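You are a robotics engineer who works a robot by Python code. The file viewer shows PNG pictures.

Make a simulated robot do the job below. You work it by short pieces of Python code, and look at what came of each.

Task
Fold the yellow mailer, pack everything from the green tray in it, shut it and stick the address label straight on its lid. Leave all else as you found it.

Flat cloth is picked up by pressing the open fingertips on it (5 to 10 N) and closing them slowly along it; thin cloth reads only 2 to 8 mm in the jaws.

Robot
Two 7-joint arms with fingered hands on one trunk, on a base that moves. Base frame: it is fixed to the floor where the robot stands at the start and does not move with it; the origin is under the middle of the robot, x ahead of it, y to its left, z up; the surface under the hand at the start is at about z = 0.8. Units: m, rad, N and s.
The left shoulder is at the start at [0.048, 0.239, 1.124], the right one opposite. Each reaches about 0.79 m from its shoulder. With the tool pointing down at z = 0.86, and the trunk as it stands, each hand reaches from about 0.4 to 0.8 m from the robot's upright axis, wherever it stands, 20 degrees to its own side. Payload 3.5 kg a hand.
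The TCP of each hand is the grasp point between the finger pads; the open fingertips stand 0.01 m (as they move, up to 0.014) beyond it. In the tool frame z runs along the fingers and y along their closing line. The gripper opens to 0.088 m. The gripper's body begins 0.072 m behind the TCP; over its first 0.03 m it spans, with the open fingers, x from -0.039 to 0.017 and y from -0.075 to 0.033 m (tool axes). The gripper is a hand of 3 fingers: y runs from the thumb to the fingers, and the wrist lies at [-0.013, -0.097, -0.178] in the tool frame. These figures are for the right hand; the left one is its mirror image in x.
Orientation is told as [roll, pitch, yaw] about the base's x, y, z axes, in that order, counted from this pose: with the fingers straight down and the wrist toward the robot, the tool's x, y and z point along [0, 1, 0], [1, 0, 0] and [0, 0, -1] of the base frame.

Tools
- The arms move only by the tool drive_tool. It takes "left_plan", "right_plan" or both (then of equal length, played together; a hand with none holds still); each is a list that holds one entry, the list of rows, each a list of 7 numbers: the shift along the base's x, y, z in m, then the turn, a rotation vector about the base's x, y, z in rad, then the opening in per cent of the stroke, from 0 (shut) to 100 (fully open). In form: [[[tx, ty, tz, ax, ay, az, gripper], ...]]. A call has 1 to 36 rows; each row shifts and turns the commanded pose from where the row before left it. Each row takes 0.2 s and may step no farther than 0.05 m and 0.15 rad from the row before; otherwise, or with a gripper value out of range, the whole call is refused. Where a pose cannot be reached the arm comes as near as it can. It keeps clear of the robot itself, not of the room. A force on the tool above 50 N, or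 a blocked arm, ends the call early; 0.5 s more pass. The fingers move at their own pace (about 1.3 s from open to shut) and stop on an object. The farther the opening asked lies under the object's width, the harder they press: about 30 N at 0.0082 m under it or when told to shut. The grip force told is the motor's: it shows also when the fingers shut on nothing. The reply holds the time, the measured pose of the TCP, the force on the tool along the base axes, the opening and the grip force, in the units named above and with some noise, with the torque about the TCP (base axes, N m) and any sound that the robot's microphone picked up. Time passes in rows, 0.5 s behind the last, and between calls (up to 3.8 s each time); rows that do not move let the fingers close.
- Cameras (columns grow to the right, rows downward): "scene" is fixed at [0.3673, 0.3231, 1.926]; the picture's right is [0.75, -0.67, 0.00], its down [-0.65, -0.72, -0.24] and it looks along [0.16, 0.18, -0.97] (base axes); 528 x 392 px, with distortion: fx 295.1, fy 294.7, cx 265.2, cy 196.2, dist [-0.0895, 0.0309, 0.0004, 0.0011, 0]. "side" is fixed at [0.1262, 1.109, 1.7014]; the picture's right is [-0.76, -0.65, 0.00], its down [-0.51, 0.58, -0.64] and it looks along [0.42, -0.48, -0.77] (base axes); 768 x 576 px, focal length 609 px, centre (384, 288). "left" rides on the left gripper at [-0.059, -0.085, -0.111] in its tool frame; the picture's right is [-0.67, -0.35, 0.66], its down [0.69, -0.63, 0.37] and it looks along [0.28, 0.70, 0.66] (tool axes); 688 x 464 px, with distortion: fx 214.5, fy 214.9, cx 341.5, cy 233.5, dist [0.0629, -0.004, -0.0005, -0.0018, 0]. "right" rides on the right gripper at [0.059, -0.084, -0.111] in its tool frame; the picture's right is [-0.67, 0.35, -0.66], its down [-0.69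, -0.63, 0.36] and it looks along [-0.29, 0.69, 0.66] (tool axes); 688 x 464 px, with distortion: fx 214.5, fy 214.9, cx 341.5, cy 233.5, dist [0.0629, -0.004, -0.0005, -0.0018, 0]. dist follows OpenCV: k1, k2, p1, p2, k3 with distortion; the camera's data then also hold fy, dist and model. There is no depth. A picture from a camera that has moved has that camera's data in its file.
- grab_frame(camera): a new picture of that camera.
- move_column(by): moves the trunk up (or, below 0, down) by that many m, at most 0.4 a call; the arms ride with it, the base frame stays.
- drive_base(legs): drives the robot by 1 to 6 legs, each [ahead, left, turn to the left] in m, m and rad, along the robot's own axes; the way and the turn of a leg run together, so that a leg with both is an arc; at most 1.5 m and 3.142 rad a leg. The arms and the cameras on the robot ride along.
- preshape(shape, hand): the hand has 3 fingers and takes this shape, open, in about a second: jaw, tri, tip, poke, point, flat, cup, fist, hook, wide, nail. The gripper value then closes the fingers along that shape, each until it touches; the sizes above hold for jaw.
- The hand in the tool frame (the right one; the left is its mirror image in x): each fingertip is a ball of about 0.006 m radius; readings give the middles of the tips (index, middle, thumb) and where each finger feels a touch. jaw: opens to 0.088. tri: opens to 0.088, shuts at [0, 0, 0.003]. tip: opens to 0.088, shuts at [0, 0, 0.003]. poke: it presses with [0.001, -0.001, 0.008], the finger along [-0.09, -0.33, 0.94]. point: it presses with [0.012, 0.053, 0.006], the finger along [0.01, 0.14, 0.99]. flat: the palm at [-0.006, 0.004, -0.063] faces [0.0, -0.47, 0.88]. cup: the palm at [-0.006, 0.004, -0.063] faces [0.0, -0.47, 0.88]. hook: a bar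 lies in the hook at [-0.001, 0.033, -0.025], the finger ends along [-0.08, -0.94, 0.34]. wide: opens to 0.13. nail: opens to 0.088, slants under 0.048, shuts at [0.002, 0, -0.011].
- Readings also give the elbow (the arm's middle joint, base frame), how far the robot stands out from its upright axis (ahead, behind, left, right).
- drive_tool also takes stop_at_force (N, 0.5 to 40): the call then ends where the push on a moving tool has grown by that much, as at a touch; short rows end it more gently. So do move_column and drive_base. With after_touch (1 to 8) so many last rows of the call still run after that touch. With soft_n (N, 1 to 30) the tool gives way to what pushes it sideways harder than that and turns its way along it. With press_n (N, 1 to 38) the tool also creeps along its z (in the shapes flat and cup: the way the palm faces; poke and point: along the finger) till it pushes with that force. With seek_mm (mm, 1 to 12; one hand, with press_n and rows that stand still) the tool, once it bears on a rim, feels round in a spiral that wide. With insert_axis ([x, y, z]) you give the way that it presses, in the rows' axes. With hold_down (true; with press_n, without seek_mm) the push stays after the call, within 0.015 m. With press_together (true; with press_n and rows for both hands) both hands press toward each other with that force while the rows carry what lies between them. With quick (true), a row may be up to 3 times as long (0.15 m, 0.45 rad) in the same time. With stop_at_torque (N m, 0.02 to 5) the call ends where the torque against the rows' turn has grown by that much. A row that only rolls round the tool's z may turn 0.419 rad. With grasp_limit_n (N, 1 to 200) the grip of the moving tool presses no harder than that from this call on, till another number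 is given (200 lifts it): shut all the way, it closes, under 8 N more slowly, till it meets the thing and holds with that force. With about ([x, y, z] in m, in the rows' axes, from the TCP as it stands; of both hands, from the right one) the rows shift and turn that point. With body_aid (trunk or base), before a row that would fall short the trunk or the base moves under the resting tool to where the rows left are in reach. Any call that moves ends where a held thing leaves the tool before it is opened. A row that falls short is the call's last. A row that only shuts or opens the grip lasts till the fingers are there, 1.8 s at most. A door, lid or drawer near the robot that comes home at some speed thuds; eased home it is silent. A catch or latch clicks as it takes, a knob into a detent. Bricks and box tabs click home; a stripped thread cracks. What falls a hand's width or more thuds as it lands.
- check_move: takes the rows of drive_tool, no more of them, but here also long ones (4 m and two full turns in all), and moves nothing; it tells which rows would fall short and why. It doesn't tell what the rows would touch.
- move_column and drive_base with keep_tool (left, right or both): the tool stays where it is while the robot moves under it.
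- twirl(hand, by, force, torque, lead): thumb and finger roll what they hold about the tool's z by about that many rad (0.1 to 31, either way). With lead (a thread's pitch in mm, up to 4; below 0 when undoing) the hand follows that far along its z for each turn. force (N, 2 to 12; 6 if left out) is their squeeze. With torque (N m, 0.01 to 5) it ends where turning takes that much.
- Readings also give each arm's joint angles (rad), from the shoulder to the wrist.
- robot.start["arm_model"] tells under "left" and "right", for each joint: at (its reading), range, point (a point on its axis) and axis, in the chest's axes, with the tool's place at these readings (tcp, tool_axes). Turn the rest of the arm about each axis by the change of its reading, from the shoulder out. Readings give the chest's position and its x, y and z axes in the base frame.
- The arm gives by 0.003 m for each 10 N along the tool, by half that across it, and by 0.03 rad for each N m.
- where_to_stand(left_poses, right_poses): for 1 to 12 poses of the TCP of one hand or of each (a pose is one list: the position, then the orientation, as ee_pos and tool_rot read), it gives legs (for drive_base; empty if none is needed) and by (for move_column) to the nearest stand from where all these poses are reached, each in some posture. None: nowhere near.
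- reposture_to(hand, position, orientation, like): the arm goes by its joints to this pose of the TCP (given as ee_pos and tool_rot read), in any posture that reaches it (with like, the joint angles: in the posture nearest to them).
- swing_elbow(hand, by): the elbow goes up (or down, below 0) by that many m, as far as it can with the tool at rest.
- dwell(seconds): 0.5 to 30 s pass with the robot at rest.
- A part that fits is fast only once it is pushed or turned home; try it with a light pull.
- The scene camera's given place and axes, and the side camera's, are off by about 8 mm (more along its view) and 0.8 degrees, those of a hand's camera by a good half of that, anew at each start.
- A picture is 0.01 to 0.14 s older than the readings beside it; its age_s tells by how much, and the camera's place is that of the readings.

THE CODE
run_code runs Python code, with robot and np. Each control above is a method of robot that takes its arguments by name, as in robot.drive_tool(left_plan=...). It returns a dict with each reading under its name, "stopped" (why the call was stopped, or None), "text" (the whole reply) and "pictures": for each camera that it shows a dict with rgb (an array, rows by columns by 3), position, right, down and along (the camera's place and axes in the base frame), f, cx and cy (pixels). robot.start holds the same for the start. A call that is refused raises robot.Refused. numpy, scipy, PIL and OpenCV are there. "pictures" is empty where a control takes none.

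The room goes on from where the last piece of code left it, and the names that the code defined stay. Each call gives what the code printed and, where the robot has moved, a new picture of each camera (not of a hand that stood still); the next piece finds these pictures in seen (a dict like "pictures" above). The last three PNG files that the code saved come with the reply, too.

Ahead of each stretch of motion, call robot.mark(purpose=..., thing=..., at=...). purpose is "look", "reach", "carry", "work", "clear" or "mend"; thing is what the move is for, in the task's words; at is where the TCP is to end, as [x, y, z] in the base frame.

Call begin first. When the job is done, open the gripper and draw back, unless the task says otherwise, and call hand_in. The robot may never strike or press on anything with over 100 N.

Request:
begin()

```text
The code runs in /workdir/runs/start0.
time_s: 0.0
left_ee_pos: [0.3013, 0.4101, 1.0344]
left_tool_rot: [0.0, 0.001, 0.0]
left_contact_force: [0.1, -0.6, 0.2]
left_wrist_torque: [0.0, 0.04, 0.03]
left_gripper_width: 0.0877
left_finger_force: 0.1
left_shape: jaw
left_fingertips: [[-0.0048, 0.0495, 0.0021], [0.0097, 0.05, 0.0041], [0.0003, -0.0501, 0.0005]]
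left_joint angles: [-0.813, 1.297, 1.342, 2.442, 2.018, -1.531, 0.934]
left_elbow: [-0.0505, 0.5266, 1.1242]
right_ee_pos: [0.4672, 0.0085, 1.0283]
right_tool_rot: [0.001, 0.0, -0.003]
right_contact_force: [-0.1, -0.1, -0.6]
right_wrist_torque: [0.0, -0.01, 0.01]
right_gripper_width: 0.0873
right_finger_force: 0.1
right_shape: jaw
right_fingertips: [[0.0055, 0.0483, 0.0027], [-0.0087, 0.0494, 0.003], [0.0001, -0.0505, 0.0014]]
right_joint angles: [2.438, 0.696, -1.901, 1.979, -2.032, 1.253, -1.667]
right_elbow: [0.3083, -0.2527, 1.3419]
trunk travel left (down, up): [-0.2, 0.255]
robot x, y, heading: [-0.003, -0.0001, 0.002]
stands out: [0.531, 0.23, 0.594, 0.321]
chest position: [0.0234, 0.0018, 1.1221]
chest axes: [[0.9849, -0.0003, -0.1729], [0.0, 1.0, -0.0016], [0.1729, 0.0015, 0.9849]]
at 0 s; pictures: scene, right, left, side
```

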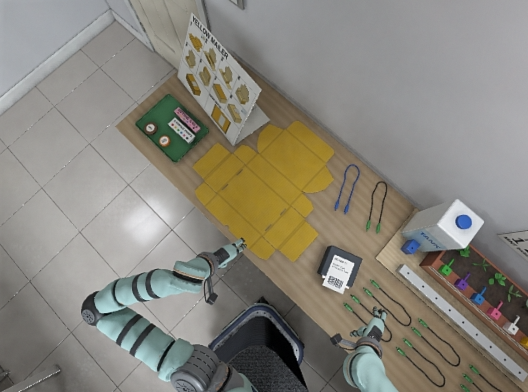

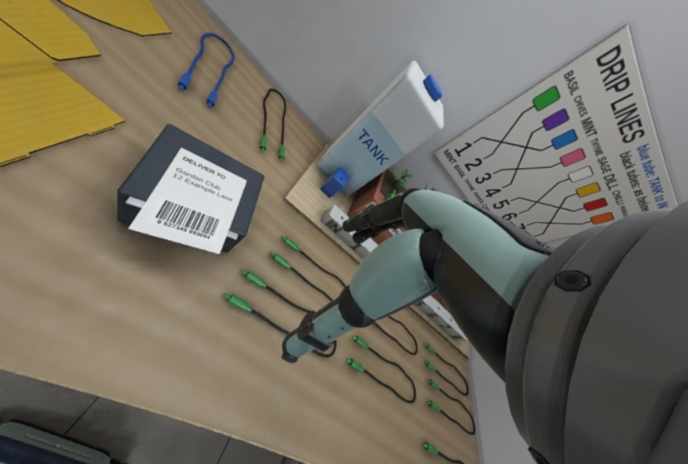

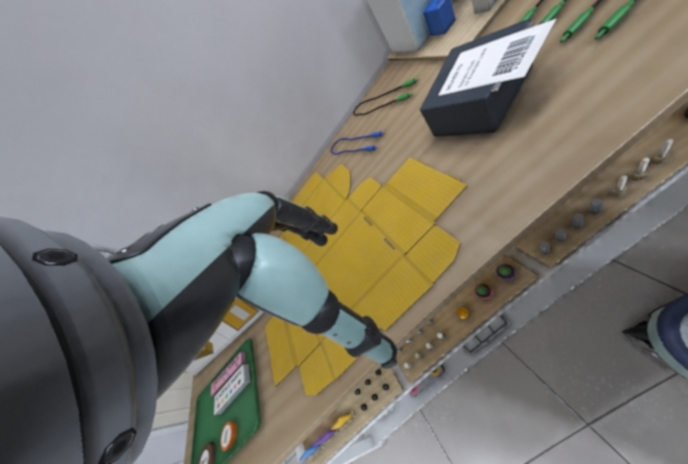

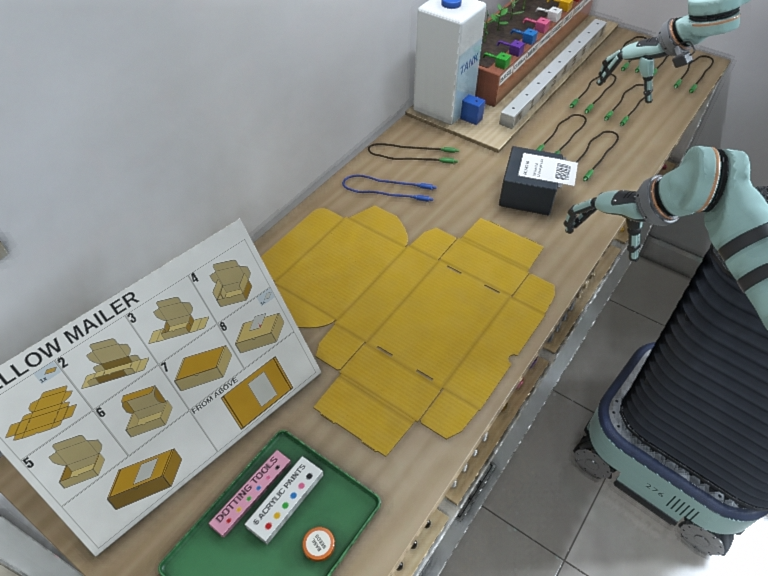

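```python
from PIL import Image
import cv2, json
print(robot.start.keys())
P=robot.start['pictures']
for k,v in P.items():
    print(k,{a:(b if a!='rgb' else b.shape) for a,b in v.items()})
print(robot.start['arm_model'])
def save(img,name,box=None,s=1):
    im=Image.fromarray(img)
    if box: im=im.crop(box)
    if s!=1: im=im.resize((int(im.width*s),int(im.height*s)),Image.LANCZOS)
    im.save(name)
save(P['side']['rgb'],'a.png',(0,200,340,576),3.5)
save(P['scene']['rgb'],'b.png',(110,0,400,310),4)
save(P['side']['rgb'],'c.png',(230,120,620,480),3)
```

```text
dict_keys(['stopped', 'text', 'time_s', 'left_ee_pos', 'left_tool_rot', 'left_contact_force', 'left_wrist_torque', 'left_gripper_width', 'left_finger_force', 'left_shape', 'left_fingertips', 'left_joint angles', 'left_elbow', 'right_ee_pos', 'right_tool_rot', 'right_contact_force', 'right_wrist_torque', 'right_gripper_width', 'right_finger_force', 'right_shape', 'right_fingertips', 'right_joint angles', 'right_elbow', 'trunk travel left (down, up)', 'robot x, y, heading', 'stands out', 'chest position', 'chest axes', 'pictures', 'arm_model'])
scene {'position': array([0.3673, 0.3231, 1.926 ]), 'right': array([ 0.7452, -0.6669,  0.    ]), 'down': array([-0.6479, -0.724 , -0.2367]), 'along': array([ 0.1579,  0.1764, -0.9716]), 'f': 295.1, 'cx': 265.2, 'cy': 196.2, 'fy': 294.7, 'dist': array([-0.0895,  0.0309,  0.0004,  0.0011,  0.    ]), 'model': 'radial', 'age_s': 0.088, 'rgb': (392, 528, 3)}
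right {'position': array([0.3841, 0.0676, 1.138 ]), 'right': array([ 0.3469, -0.6709,  0.6555]), 'down': array([-0.6314, -0.6838, -0.3657]), 'along': array([ 0.6936, -0.287 , -0.6607]), 'f': 214.5, 'cx': 341.5, 'cy': 233.5, 'fy': 214.9, 'dist': array([ 0.0629, -0.004 , -0.0005, -0.0018,  0.    ]), 'model': 'radial', 'age_s': 0.031, 'rgb': (464, 688, 3)}
left {'position': array([0.2172, 0.3514, 1.145 ]), 'right': array([-0.3485, -0.671 , -0.6544]), 'down': array([-0.6302,  0.6846, -0.3664]), 'along': array([ 0.6939,  0.2848, -0.6614]), 'f': 214.5, 'cx': 341.5, 'cy': 233.5, 'fy': 214.9, 'dist': array([ 0.0629, -0.004 , -0.0005, -0.0018,  0.    ]), 'model': 'radial', 'age_s': 0.04, 'rgb': (464, 688, 3)}
side {'position': array([0.1262, 1.109 , 1.7014]), 'right': array([-0.7561, -0.6544,  0.    ]), 'down': array([-0.5051,  0.5836, -0.6358]), 'along': array([ 0.4161, -0.4807, -0.7719]), 'f': 609.0, 'cx': 384.0, 'cy': 288.0, 'age_s': 0.084, 'rgb': (576, 768, 3)}
{'left': {'at': [-0.81245, 1.2973, 1.34181, 2.44102, 2.01743, -1.531, 0.9334], 'range': [[-1.15192, 2.96706], [-0.40143, 2.56563], [-2.56563, 2.56563], [0.03491, 2.51327], [-2.86234, 2.86234], [-2.86234, 2.86234], [-3.00197, 3.00197]], 'point': [[0.0374, 0.1713, 0.0012], [0.023, 0.2368, 0.0072], [-0.0126, 0.3193, -0.0026], [-0.0741, 0.5228, -0.0097], [0.0069, 0.5073, 0.0395], [0.1592, 0.4201, 0.1229], [0.1995, 0.4202, 0.0854]], 'axis': [[0.0009, -0.9549, -0.297], [0.689, 0.2158, -0.6918], [0.394, -0.9128, 0.1076], [0.533, 0.1315, -0.8358], [-0.7839, 0.4486, -0.4293], [-0.8402, -0.5152, -0.1694], [-0.7316, -0.0018, 0.6817]], 'slides': [False, False, False, False, False, False, False], 'tcp': [0.2856, 0.4078, -0.0354], 'tool_axes': [[-0.0003, 1.0, 0.0023], [0.9847, -0.0001, 0.174], [0.174, 0.0023, -0.9847]]}, 'right': {'at':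 [2.43788, 0.69639, -1.90031, 1.97955, -2.03244, 1.25384, -1.66714], 'range': [[-1.15192, 2.96706], [-0.40143, 2.56563], [-2.56563, 2.56563], [0.03491, 2.51327], [-2.86234, 2.86234], [-2.86234, 2.86234], [-3.00197, 3.00197]], 'point': [[0.0375, -0.1748, 0.0006], [0.0504, -0.2318, 0.0341], [0.1041, -0.2465, 0.1052], [0.2436, -0.256, 0.2656], [0.2838, -0.1728, 0.2398], [0.324, -0.0078, 0.1452], [0.3643, -0.0078, 0.1077]], 'axis': [[-0.0004, -0.9558, 0.294], [0.7638, -0.19, -0.6168], [0.5952, -0.1621, 0.787], [-0.642, 0.4932, 0.5871], [0.2069, 0.8487, -0.4867], [-0.2214, 0.0862, -0.9714], [0.7317, 0.0009, -0.6816]], 'slides': [False, False, False, False, False, False, False], 'tcp': [0.4504, 0.0051, -0.013], 'tool_axes': [[0.0013, 1.0, 0.0027], [0.9847, -0.0017, 0.1742], [0.1742, 0.0024, -0.9847]]}}
at 0 s; pictures: a.png, b.png, c.png
```

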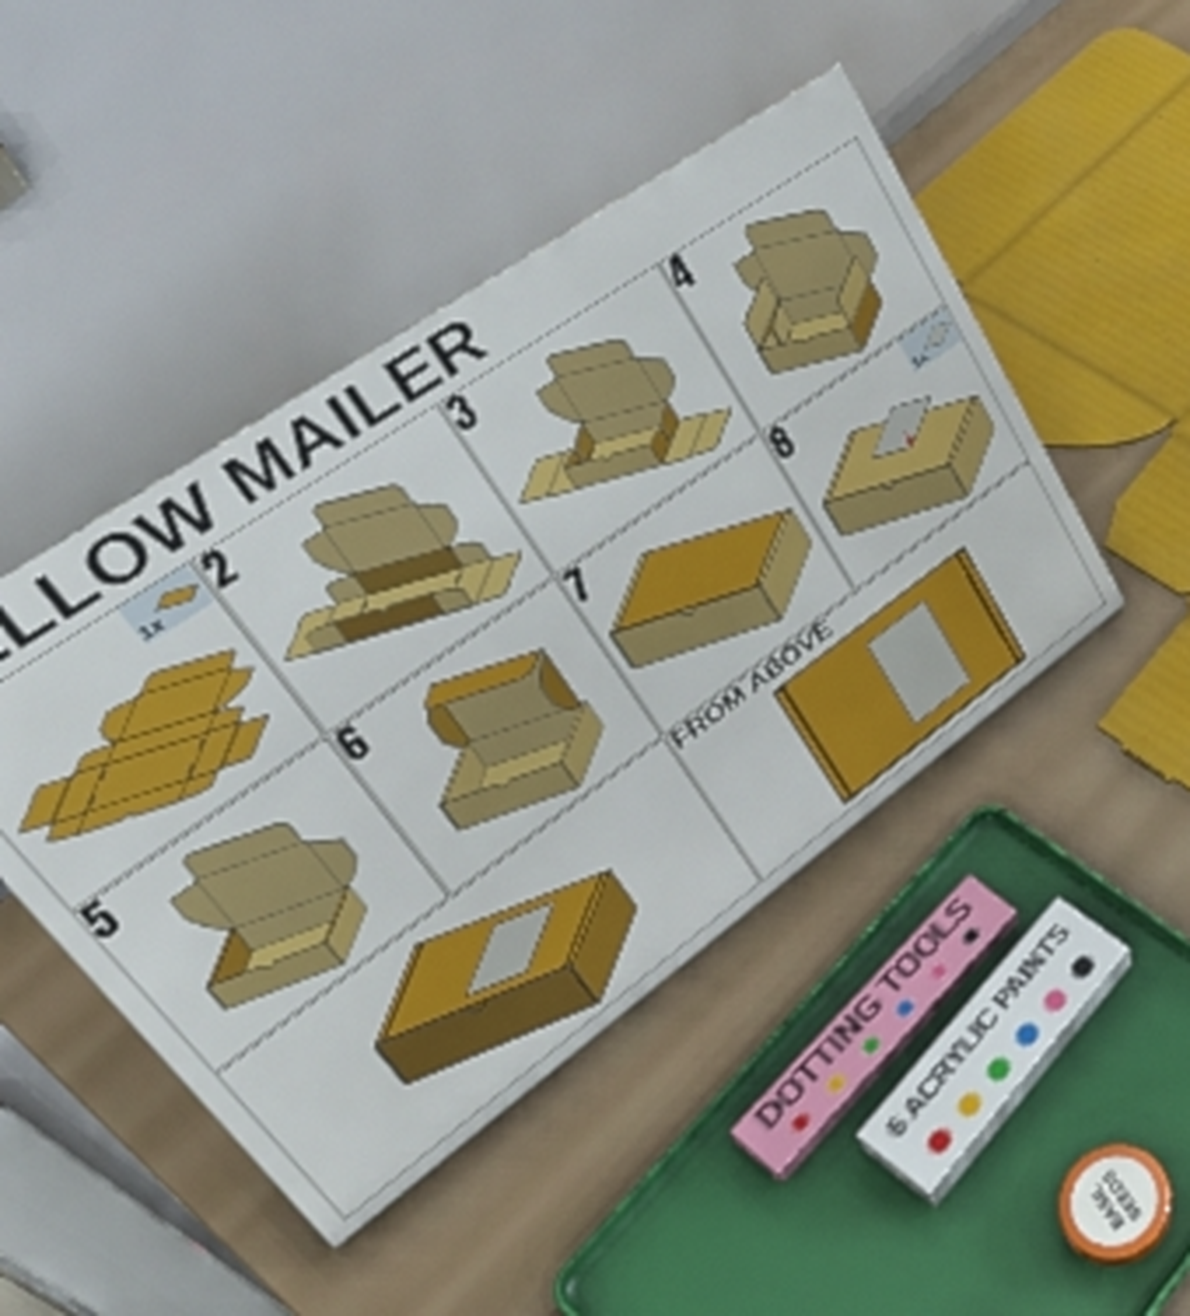

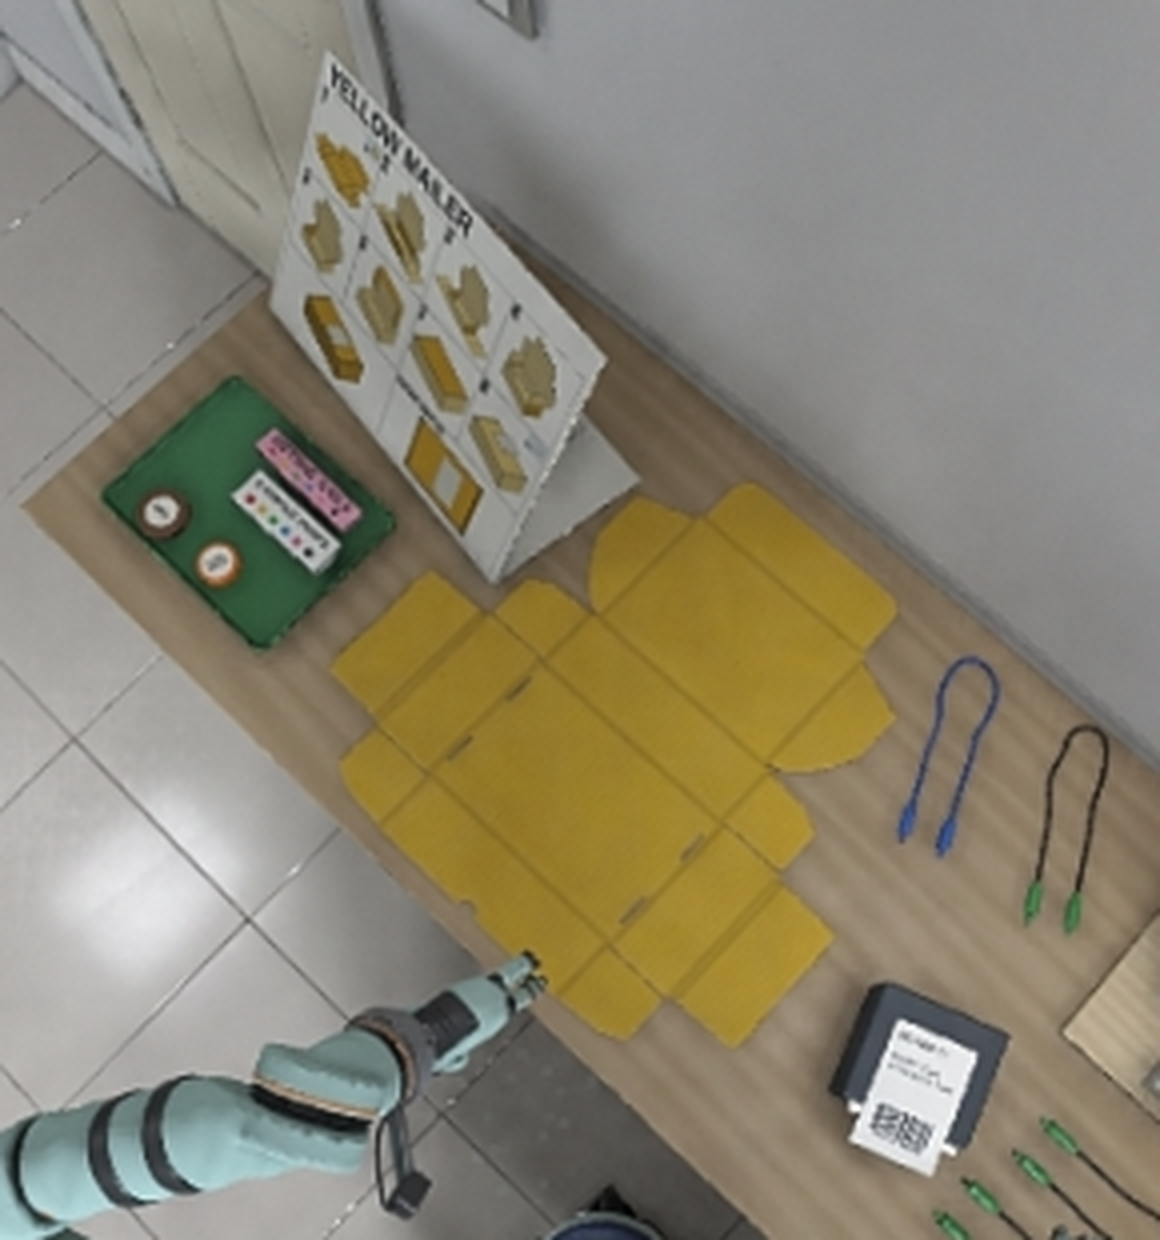

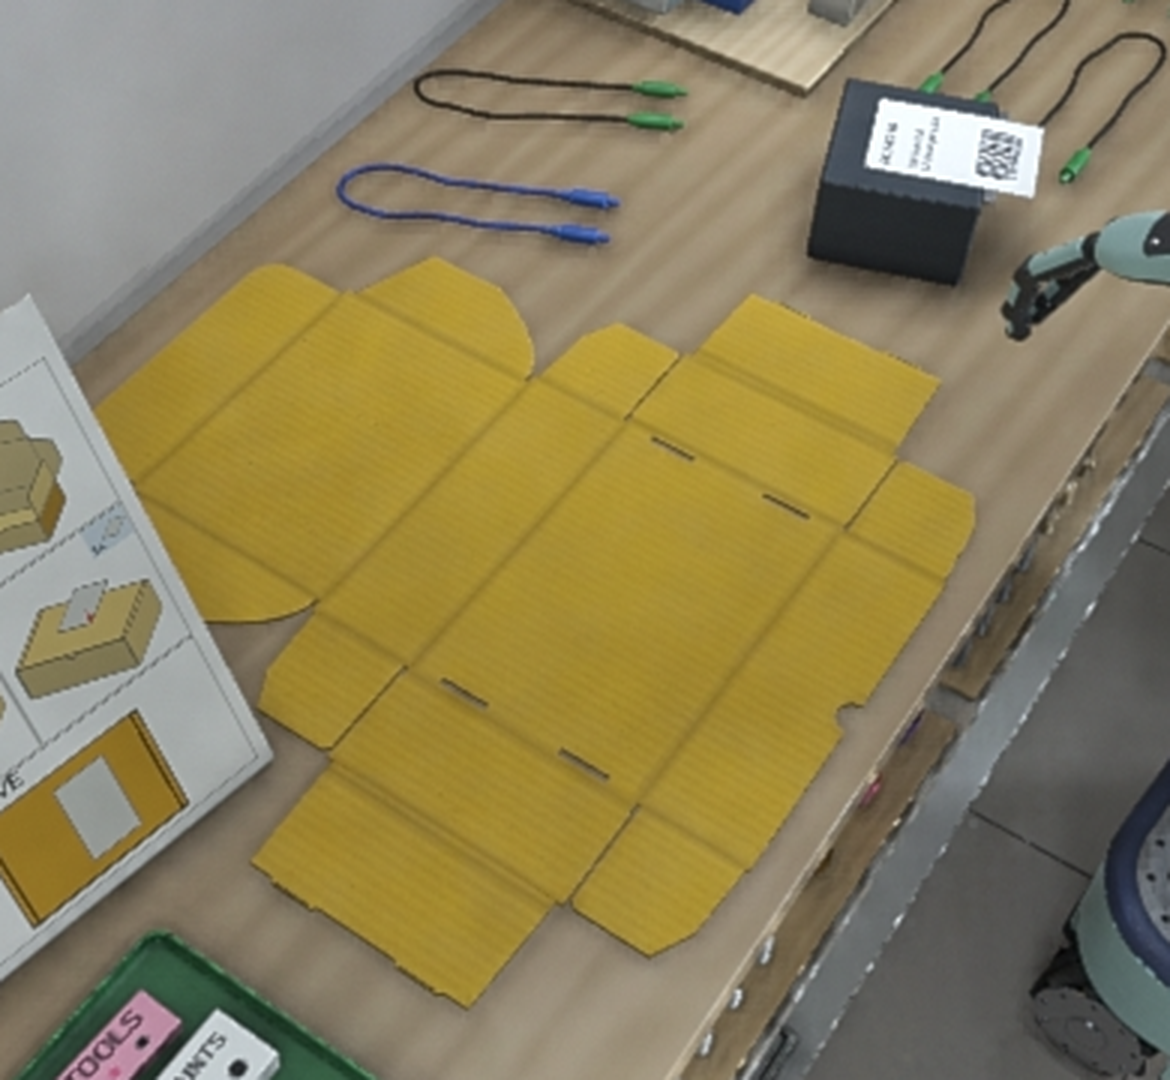

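```python
from scipy.spatial.transform import Rotation as Rot
def camK(c):
    K=np.array([[c['f'],0,c['cx']],[0,c.get('fy',c['f']),c['cy']],[0,0,1.]])
    d=np.array(c.get('dist',np.zeros(5)),float)
    R=np.array([c['right'],c['down'],c['along']],float)
    return K,d,R,np.array(c['position'],float)
def proj(c,X):
    K,d,R,p=camK(c); X=np.atleast_2d(np.array(X,float))
    Y=(X-p)@R.T
    x=Y[:,0]/Y[:,2]; y=Y[:,1]/Y[:,2]; r2=x*x+y*y
    k=1+d[0]*r2+d[1]*r2*r2+d[4]*r2**3
    xd=x*k+2*d[2]*x*y+d[3]*(r2+2*x*x); yd=y*k+d[2]*(r2+2*y*y)+2*d[3]*x*y
    uv=np.c_[K[0,0]*xd+K[0,2],K[1,1]*yd+K[1,2]]
    uv[(Y[:,2]<=0)|(r2>9)]=-1e4
    return uv
def ray(c,uv):
    K,d,R,p=camK(c)
    n=cv2.undistortPointsIter(np.array(uv,float).reshape(-1,1,2),K,d,None,None,(3,100,1e-9)).reshape(-1,2)
    v=np.c_[n,np.ones(len(n))]@R
    return p,v/np.linalg.norm(v,axis=1)[:,None]
def onz(c,uv,z):
    p,v=ray(c,uv); t=(z-p[2])/v[:,2]
    return p+v*t[:,None]
def tri(obs):
    A=np.zeros((3,3));b=np.zeros(3);L=[]
    for c,uv in obs:
        p,v=ray(c,[uv]);v=v[0];M=np.eye(3)-np.outer(v,v);A+=M;b+=M@p;L.append((p,M))
    X=np.linalg.solve(A,b)
    return X,[float(np.linalg.norm(M@(X-p))) for p,M in L]
def rect(c,z,x0,x1,y0,y1,res=0.0006,grid=0.05,name=None):
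    # picture: up = +x, left = +y
    xs=np.arange(x1,x0,-res); ys=np.arange(y1,y0,-res)
    XX,YY=np.meshgrid(xs,ys,indexing='ij')
    uv=proj(c,np.c_[XX.ravel(),YY.ravel(),np.full(XX.size,z)]).astype(np.float32)
    im=cv2.remap(np.ascontiguousarray(c['rgb']),uv[:,0].reshape(XX.shape),uv[:,1].reshape(XX.shape),cv2.INTER_CUBIC)
    if grid:
        o=im.copy()
        for x in np.arange(np.ceil(x0/grid)*grid,x1,grid):
            r=int(round((x1-x)/res)); cv2.line(o,(0,r),(im.shape[1],r),(0,255,255),1); cv2.putText(im,'%.2f'%x,(2,r-2),0,0.45,(255,0,0),1);cv2.putText(o,'%.2f'%x,(2,r-2),0,0.45,(255,0,0),1)
        for y in np.arange(np.ceil(y0/grid)*grid,y1,grid):
            q=int(round((y1-y)/res)); cv2.line(o,(q,0),(q,im.shape[0]),(0,255,255),1); cv2.putText(im,'%.2f'%y,(q+2,12),0,0.45,(255,0,0),1);cv2.putText(o,'%.2f'%y,(q+2,12),0,0.45,(255,0,0),1)
        im=cv2.addWeighted(im,0.7,o,0.3,0)
    if name: Image.fromarray(im).save(name)
    return im
S0=robot.start['pictures']
# triangulate a few blank corners
def b2(u,v): return (110+u/4-0.375,v/4-0.375)
def c2(u,v): return (230+u/3-0.333,120+v/3-0.333)
pairs=[((832,937),(752,294)),((735,1047),(940,380)),((332,666),(470,1007)),((433,570),(251,862)),((895,715),(435,257)),((608,945),(846,528)),((724,826),(626,418)),((428,773),(638,805)),((541,657),(405,667))]
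for a,b in pairs:
    print(tri([(S0['scene'],b2(*a)),(S0['side'],c2(*b))]), onz(S0['scene'],[b2(*a)],0.8)[0].round(4),onz(S0['side'],[c2(*b)],0.8)[0].round(4))
rect(S0['scene'],0.8,0.25,0.95,0.05,1.15,0.0008,name='a.png');rect(S0['side'],0.8,0.25,0.95,0.05,1.15,0.0008,name='b.png');
rect(S0['left'],0.8,0.25,0.95,0.05,1.15,0.0008,name='c.png');
```

```text
(array([0.58836094, 0.28068214, 0.81197943]), [0.010075392304774942, 0.010075392304775001]) [0.6006 0.2833 0.8   ] [0.5841 0.2681 0.8   ]
(array([0.44802648, 0.26692189, 0.81146556]), [0.012656587941560877, 0.01265658794156104]) [0.4612 0.2699 0.8   ] [0.4396 0.2533 0.8   ]
(array([0.40000123, 0.80815878, 0.80866202]), [0.015171032858405572, 0.015171032858405407]) [0.4147 0.8176 0.8   ] [0.3875 0.8016 0.8   ]
(array([0.54475078, 0.82137216, 0.80551995]), [0.013114860088849774, 0.013114860088850046]) [0.5581 0.8299 0.8   ] [0.5337 0.8166 0.8   ]
(array([0.78572577, 0.3949754 , 0.81038356]), [0.0129038669448692, 0.012903866944869303]) [0.8028 0.4004 0.8   ] [0.7787 0.386  0.8   ]
(array([0.42410912, 0.41599797, 0.81279803]), [0.01187853241497007, 0.011878532414970118]) [0.4363 0.4206 0.8   ] [0.4166 0.4034 0.8   ]
(array([0.58596533, 0.42748557, 0.80774589]), [0.010337389319487394, 0.010337389319487602]) [0.5975 0.4318 0.8   ] [0.5792 0.42   0.8   ]
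(array([0.40356163, 0.65764603, 0.81190112]), [0.012885541915226716, 0.012885541915226681]) [0.4163 0.6656 0.8   ] [0.3944 0.6486 0.8   ]
(array([0.56402147, 0.67337041, 0.81243085]), [0.013061473503954835, 0.01306147350395478]) [0.5789 0.6827 0.8   ] [0.5564 0.6648 0.8   ]
at 0 s; pictures: a.png, b.png, c.png
```

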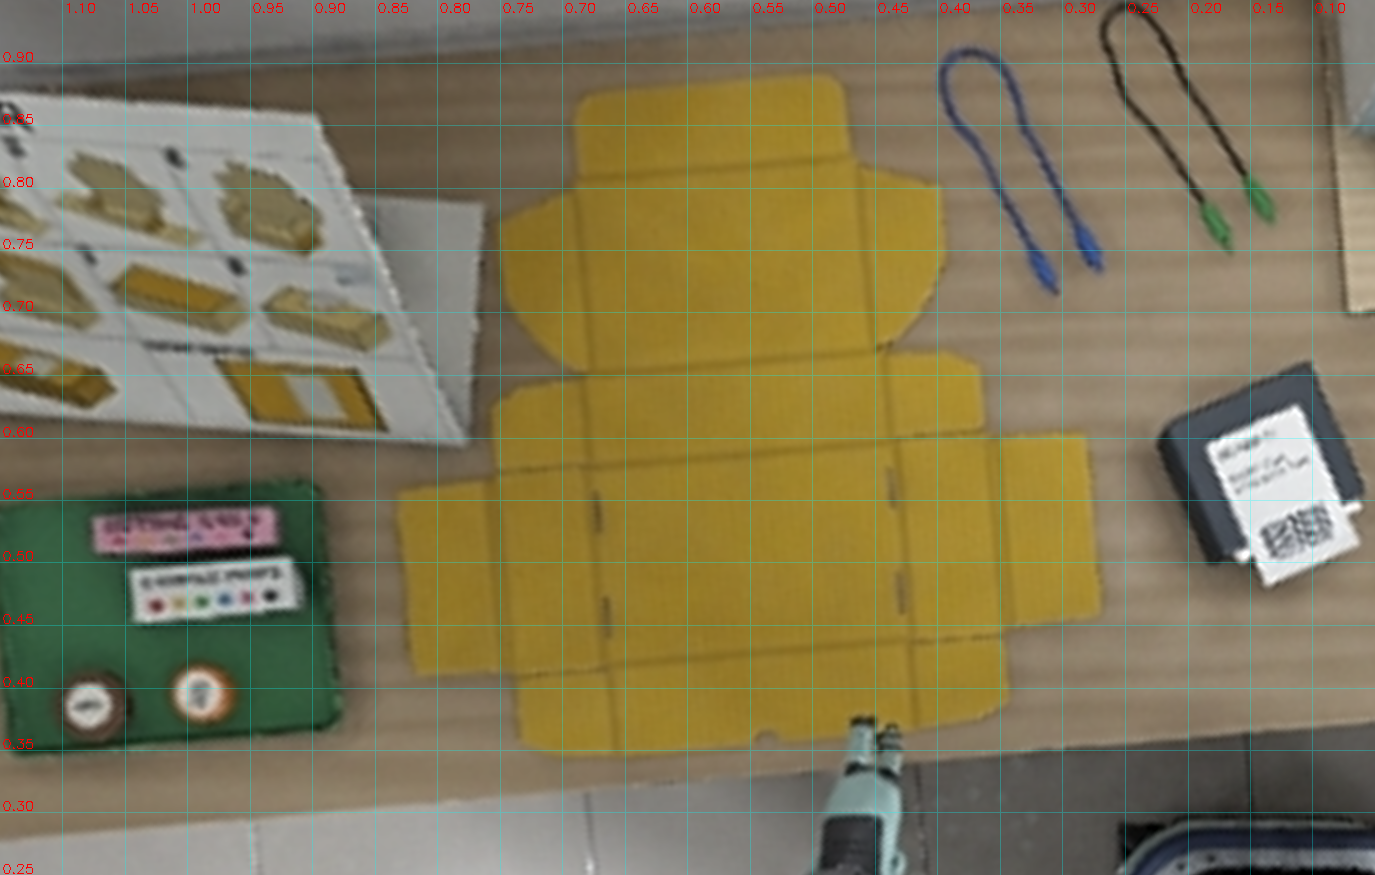

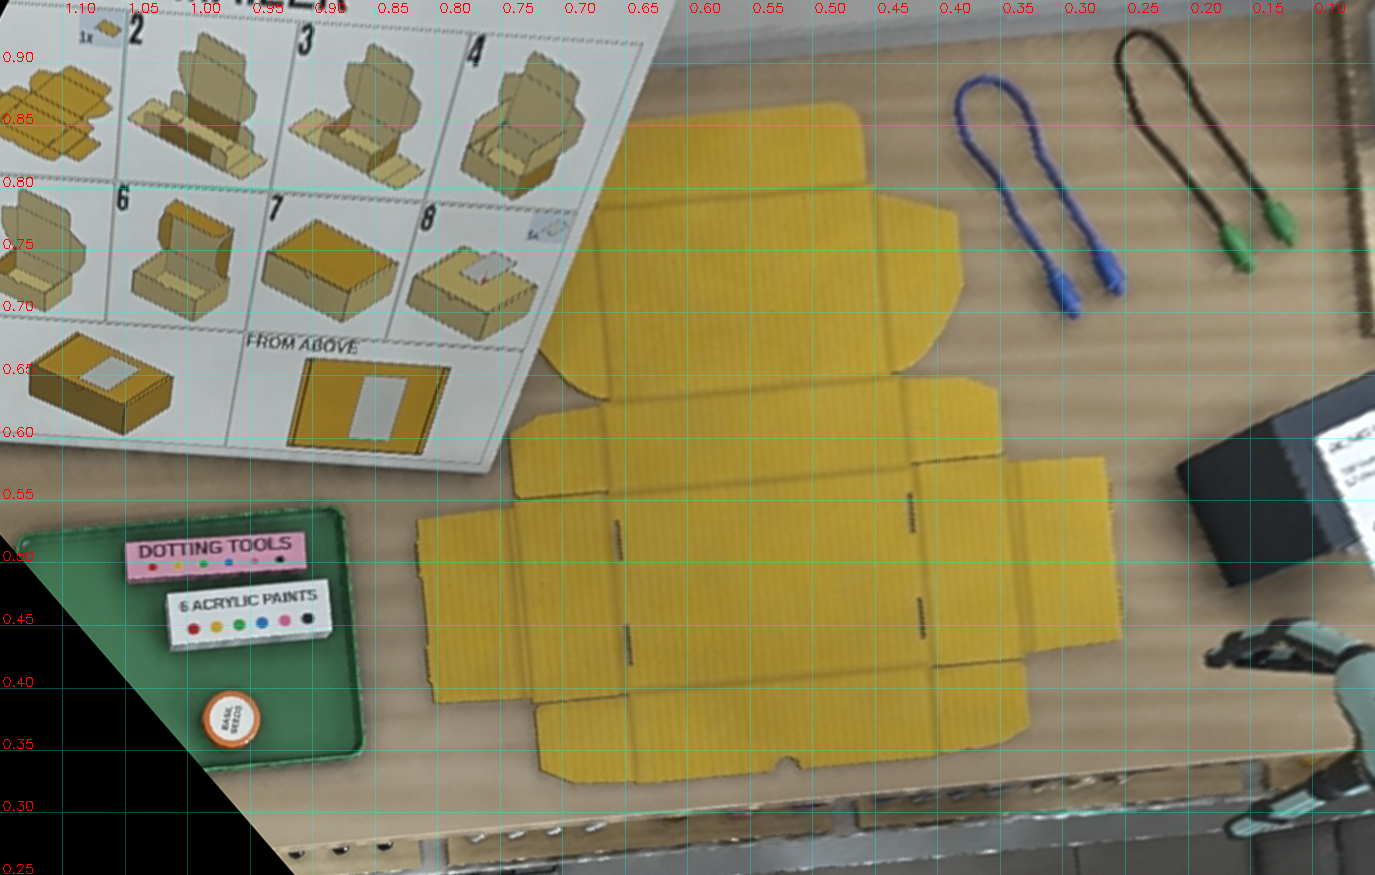

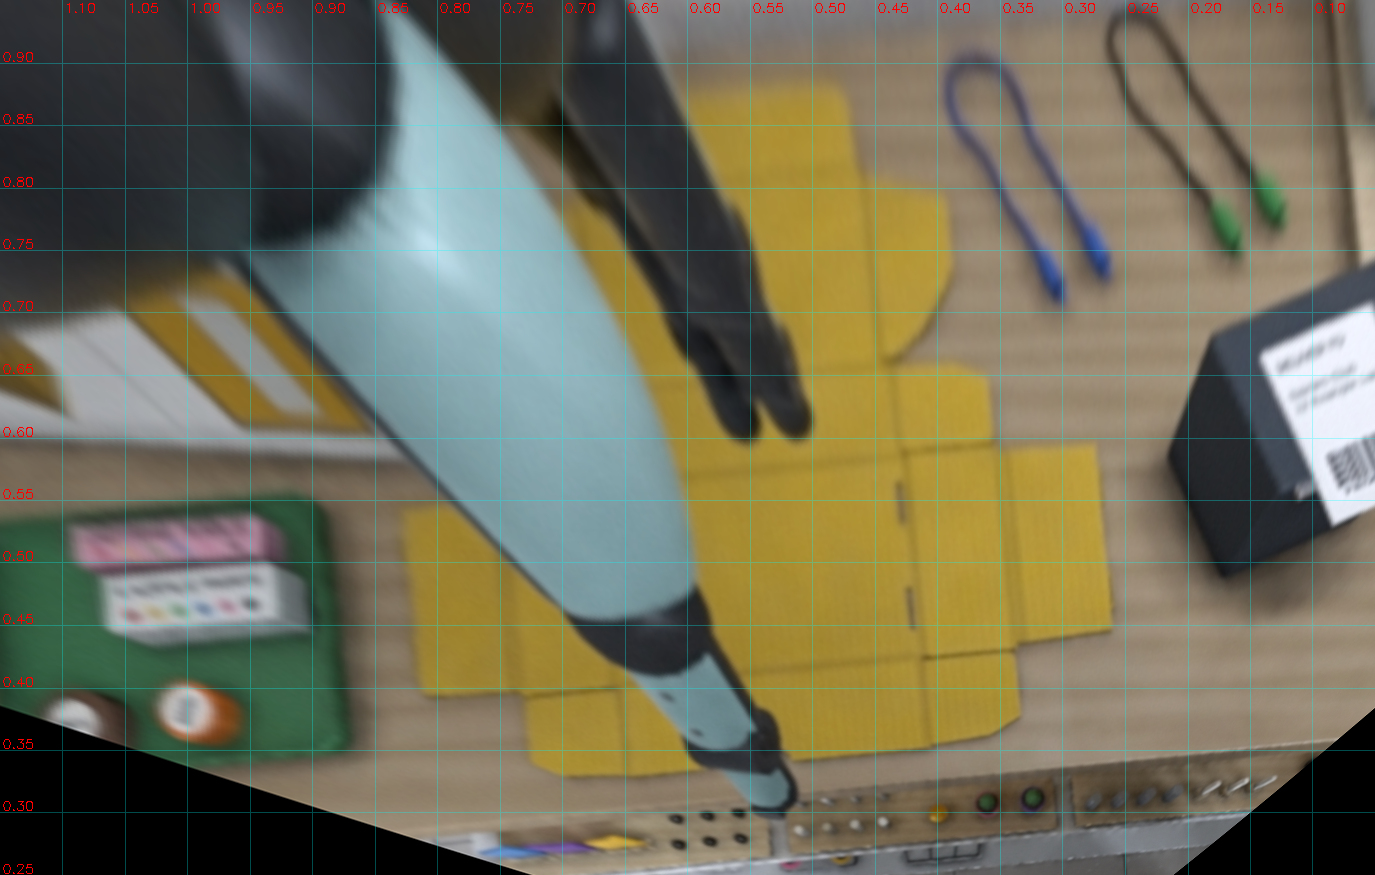

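```python
def grab(cam,n=1):
    fs=[]
    for i in range(n):
        r=robot.grab_frame(camera=cam); c=r['pictures'][cam]; fs.append(c['rgb'].astype(np.float32))
    c=dict(c); c['rgb']=np.clip(np.mean(fs,0)+0.5,0,255).astype(np.uint8); c['r']={k:v for k,v in r.items() if k!='pictures'}
    return c
A0={k:grab(k,6) for k in ['scene','side','left','right']}
print(A0['side']['r']['text'])
save(A0['side']['rgb'],'a.png',(540,0,768,290),4.5)
save(A0['left']['rgb'],'b.png',(200,140,500,420),4)
save(A0['right']['rgb'],'c.png',(0,0,688,464),2)
print(onz(A0['scene'],[(30,380),(60,368),(5,375)],0.0))
```

```text
taken
[[-1.18282043e+00  7.71882876e-01  0.00000000e+00]
 [-9.99380407e-01  7.04914876e-01 -2.22044605e-16]
 [-1.28798805e+00  9.00091626e-01  0.00000000e+00]]
at 0 s; pictures: a.png, b.png, c.png
```

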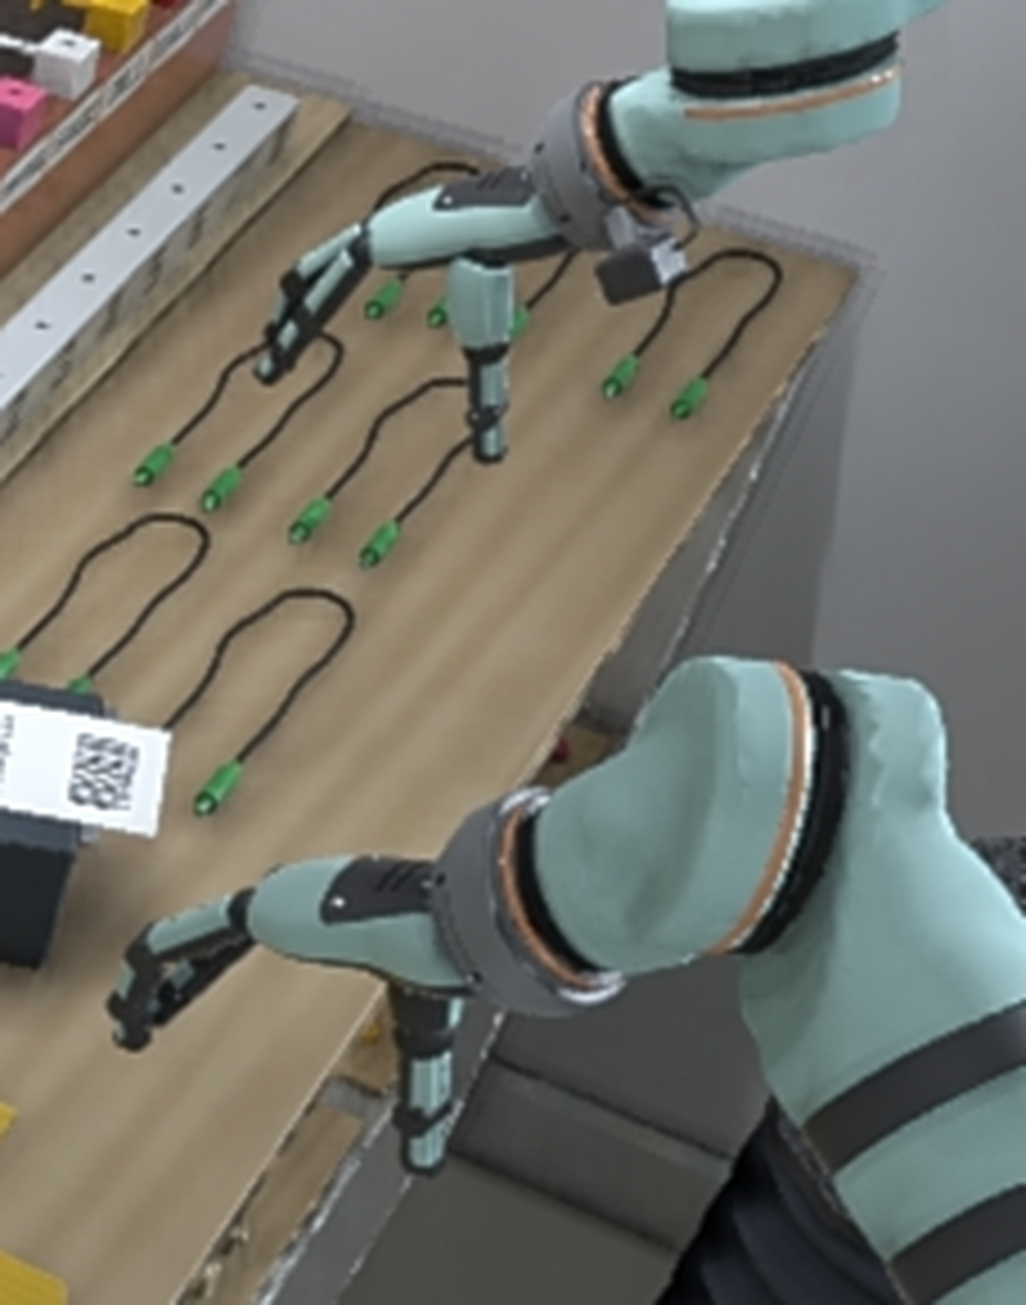

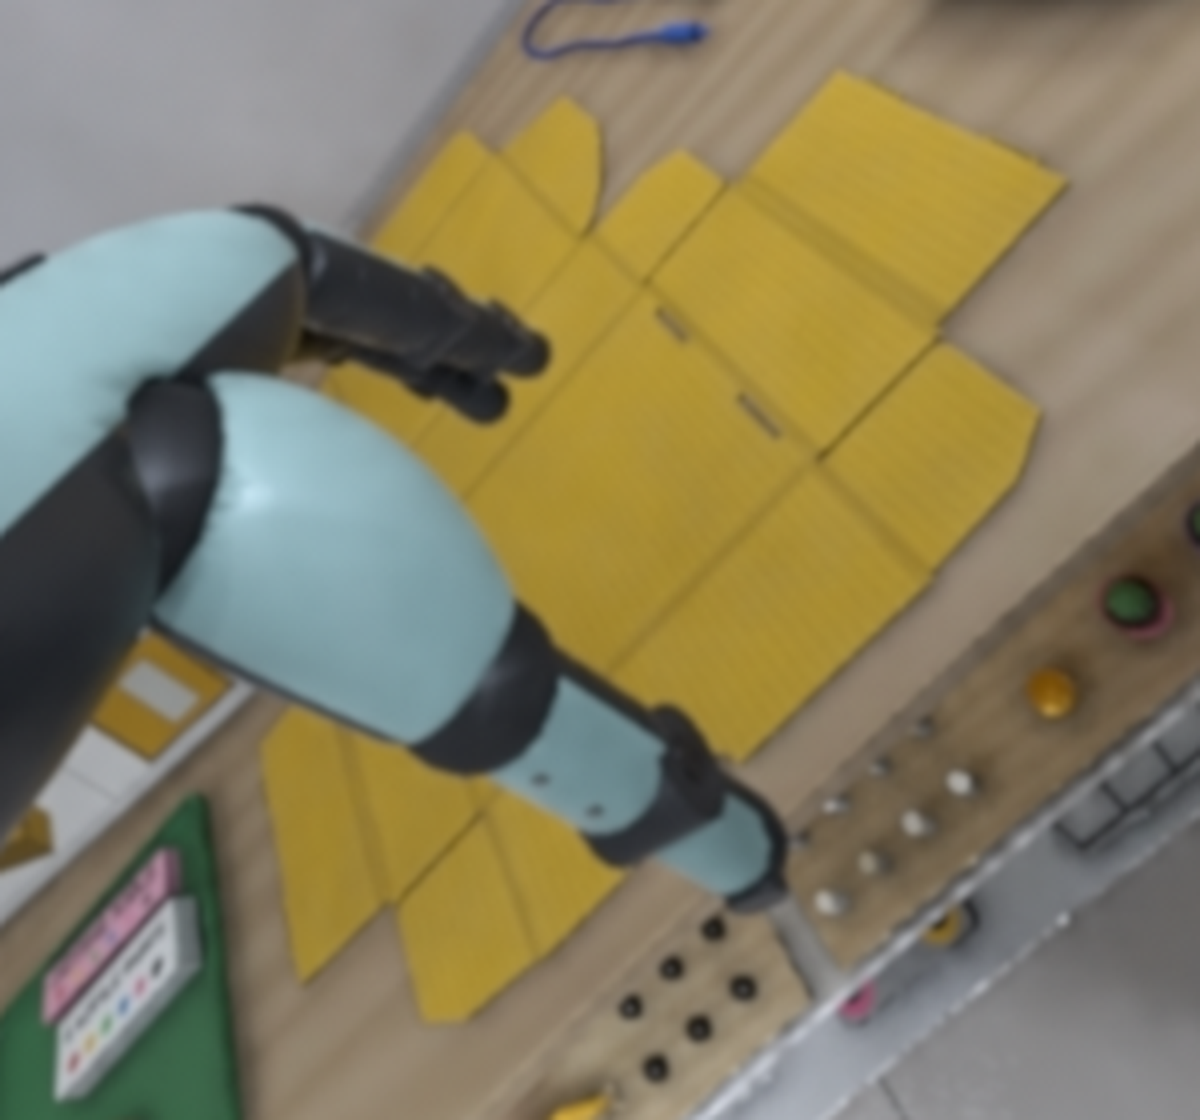

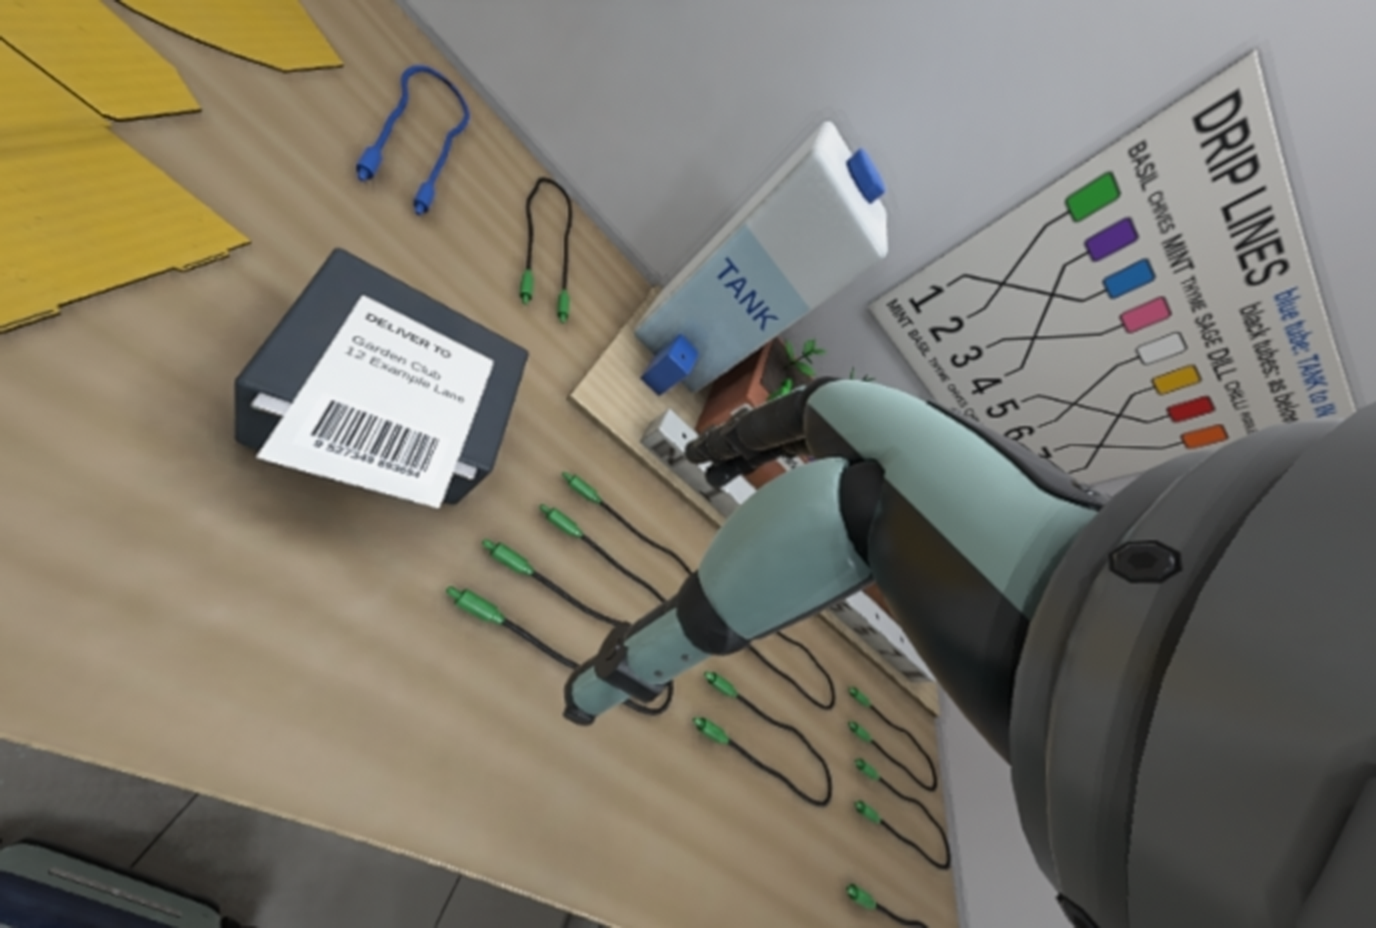

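```python
from scipy.optimize import least_squares
AM=robot.start['arm_model']
R0=np.array([[0,1,0],[1,0,0],[0,0,-1.]]).T
def Rtool(rpy): return Rot.from_euler('xyz',rpy).as_matrix()@R0
def rpy_of(R): return Rot.from_matrix(R@R0.T).as_euler('xyz')
def fk(h,q,cp,ca):
    m=AM[h]; R=np.eye(3); t=np.zeros(3); pts=[]
    for i in range(7):
        a=np.array(m['axis'][i]);a=a/np.linalg.norm(a);p=np.array(m['point'][i])
        pts.append(R@p+t)
        Ri=Rot.from_rotvec(a*(q[i]-m['at'][i])).as_matrix()
        t=R@(p-Ri@p)+t; R=R@Ri
    C=np.array(ca).T
    tcp=C@(R@np.array(m['tcp'])+t)+cp
    Rt=C@R@np.array(m['tool_axes']).T
    return tcp,Rt,np.array([C@p+cp for p in pts])
st=robot.start
cp0=np.array(st['chest position']);ca0=np.array(st['chest axes'])
for h in ['left','right']:
    t,R,pts=fk(h,st[h+'_joint angles'],cp0,ca0); print(t,rpy_of(R),pts.round(3))
    print('in tool',((pts-t)@R).round(3)[3:])
def ik(h,pos,R,q0,cp=cp0,ca=ca0,w=0.003):
    rg=np.array(AM[h]['range']); lo,hi=rg[:,0]+0.03,rg[:,1]-0.03
    q0=np.clip(q0,lo+1e-4,hi-1e-4)
    def f(q):
        t,Rt,_=fk(h,q,cp,ca)
        return np.r_[t-pos,0.2*Rot.from_matrix(Rt@R.T).as_rotvec(),w*0.1*(q-q0)]
    s=least_squares(f,q0,bounds=(lo,hi),max_nfev=60)
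    return s.x,np.linalg.norm(s.fun[:6])
import time
t0=time.time()
for h,sg in [('left',1),('right',-1)]:
    for pos,rpy in [((0.42,0.0,0.81),(0,0,0)),((0.42,0.05,0.81),(0,-0.5,0)),((0.55,0.12,0.83),(0,0,-1.57)),((0.55,0.27,0.81),(0,0,-1.57)),((0.55,0.25,0.81),(0,-0.5,-1.57)),((0.55,0.05,0.81),(0,0,-0.8)),((0.68,0.15,0.81),(0,0,-1.57)),((0.68,0.15,0.81),(0,-0.6,-1.57))]:
        p=np.array(pos)*[1,sg,1]; r=np.array(rpy)*[sg,1,sg]
        q,e=ik(h,p,Rtool(r),np.array(st[h+'_joint angles']))
        print(h,p,r,round(e,4),q.round(2),fk(h,q,cp0,ca0)[2][3].round(2))
print(time.time()-t0)
```

```text
[0.29830976 0.40915509 1.03702597] [ 0.0002102  -0.00044763 -0.00029284] [[ 0.06   0.173  1.117]
 [ 0.047  0.239  1.125]
 [ 0.01   0.321  1.121]
 [-0.051  0.525  1.125]
 [ 0.037  0.509  1.159]
 [ 0.201  0.422  1.215]
 [ 0.234  0.422  1.171]]
in tool [[ 0.115 -0.35  -0.088]
 [ 0.1   -0.261 -0.122]
 [ 0.013 -0.097 -0.178]
 [ 0.013 -0.064 -0.134]]
[0.4648989  0.00676094 1.03130709] [ 0.00086269 -0.0012149  -0.00182805] [[ 0.06  -0.173  1.116]
 [ 0.079 -0.23   1.147]
 [ 0.144 -0.245  1.208]
 [ 0.309 -0.254  1.342]
 [ 0.344 -0.171  1.309]
 [ 0.368 -0.006  1.209]
 [ 0.401 -0.006  1.165]]
in tool [[-0.261 -0.155 -0.311]
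 [-0.177 -0.12  -0.278]
 [-0.013 -0.097 -0.178]
 [-0.013 -0.064 -0.134]]
left [0.42 0.   0.81] [0 0 0] 0.166 [-1.12  2.54  1.05  2.36  0.83 -0.78  2.23] [0.26 0.43 1.23]
left [0.42 0.05 0.81] [ 0.  -0.5  0. ] 0.0 [ 0.16  0.17 -0.79  2.18 -0.31 -1.47  1.25] [0.08 0.27 0.82]
left [0.55 0.12 0.83] [ 0.    0.   -1.57] 0.0 [ 1.06  0.7  -0.74  1.33  2.03 -1.52 -0.53] [0.32 0.37 0.99]
left [0.55 0.27 0.81] [ 0.    0.   -1.57] 0.0 [ 0.96  0.93 -0.7   1.19  2.27 -1.61 -0.86] [0.28 0.43 1.01]
left [0.55 0.25 0.81] [ 0.   -0.5  -1.57] 0.0 [ 0.83  0.53  0.11  0.87  2.31 -2.17 -0.85] [0.28 0.36 0.93]
left [0.55 0.05 0.81] [ 0.   0.  -0.8] 0.0 [ 1.03  0.65 -0.9   1.61  1.25 -1.2   0.57] [0.32 0.36 0.98]
left [0.68 0.15 0.81] [ 0.    0.   -1.57] 0.0258 [ 1.49  0.39 -1.43  0.2   2.79 -1.46 -1.25] [0.38 0.24 1.06]
left [0.68 0.15 0.81] [ 0.   -0.6  -1.57] 0.0477 [ 1.29  0.45 -0.79  0.19  2.83 -1.62 -1.42] [0.36 0.28 1.02]
right [ 0.42 -0.    0.81] [0 0 0] 0.0 [ 1.99  0.39 -2.07  2.03 -2.7   1.36 -1.14] [ 0.38 -0.2   1.2 ]
right [ 0.42 -0.05  0.81] [-0.  -0.5 -0. ] 0.0097 [ 2.34 -0.27 -2.54  2.15 -2.83  1.6  -0.29] [ 0.29 -0.02  1.21]
right [ 0.55 -0.12  0.83] [-0.    0.    1.57] 0.0 [ 1.98  0.67 -2.47  1.33 -2.61 -0.78 -1.71] [ 0.37 -0.29  1.21]
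right [ 0.55 -0.27  0.81] [-0.    0.    1.57] 0.0 [ 1.83  0.9  -2.5   1.19 -2.63 -1.05 -1.81] [ 0.35 -0.37  1.18]
right [ 0.55 -0.25  0.81] [-0.   -0.5   1.57] 0.0 [ 1.46  0.94 -2.09  0.88 -2.35 -1.53 -1.78] [ 0.33 -0.4   1.09]
right [ 0.55 -0.05  0.81] [-0.   0.   0.8] 0.0 [ 1.89  0.69 -2.16  1.62 -2.25  0.27 -2.08] [ 0.37 -0.3   1.19]
right [ 0.68 -0.15  0.81] [-0.    0.    1.57] 0.0257 [ 1.57  0.37 -2.33  0.19 -2.58 -1.43 -1.35] [ 0.38 -0.24  1.06]
right [ 0.68 -0.15  0.81] [-0.   -0.6   1.57] 0.0476 [ 1.37  0.48 -1.71  0.2  -2.54 -1.58 -1.52] [ 0.36 -0.28  1.02]
3.8489863872528076
at 0 s; pictures: none, as the robot has not moved
```

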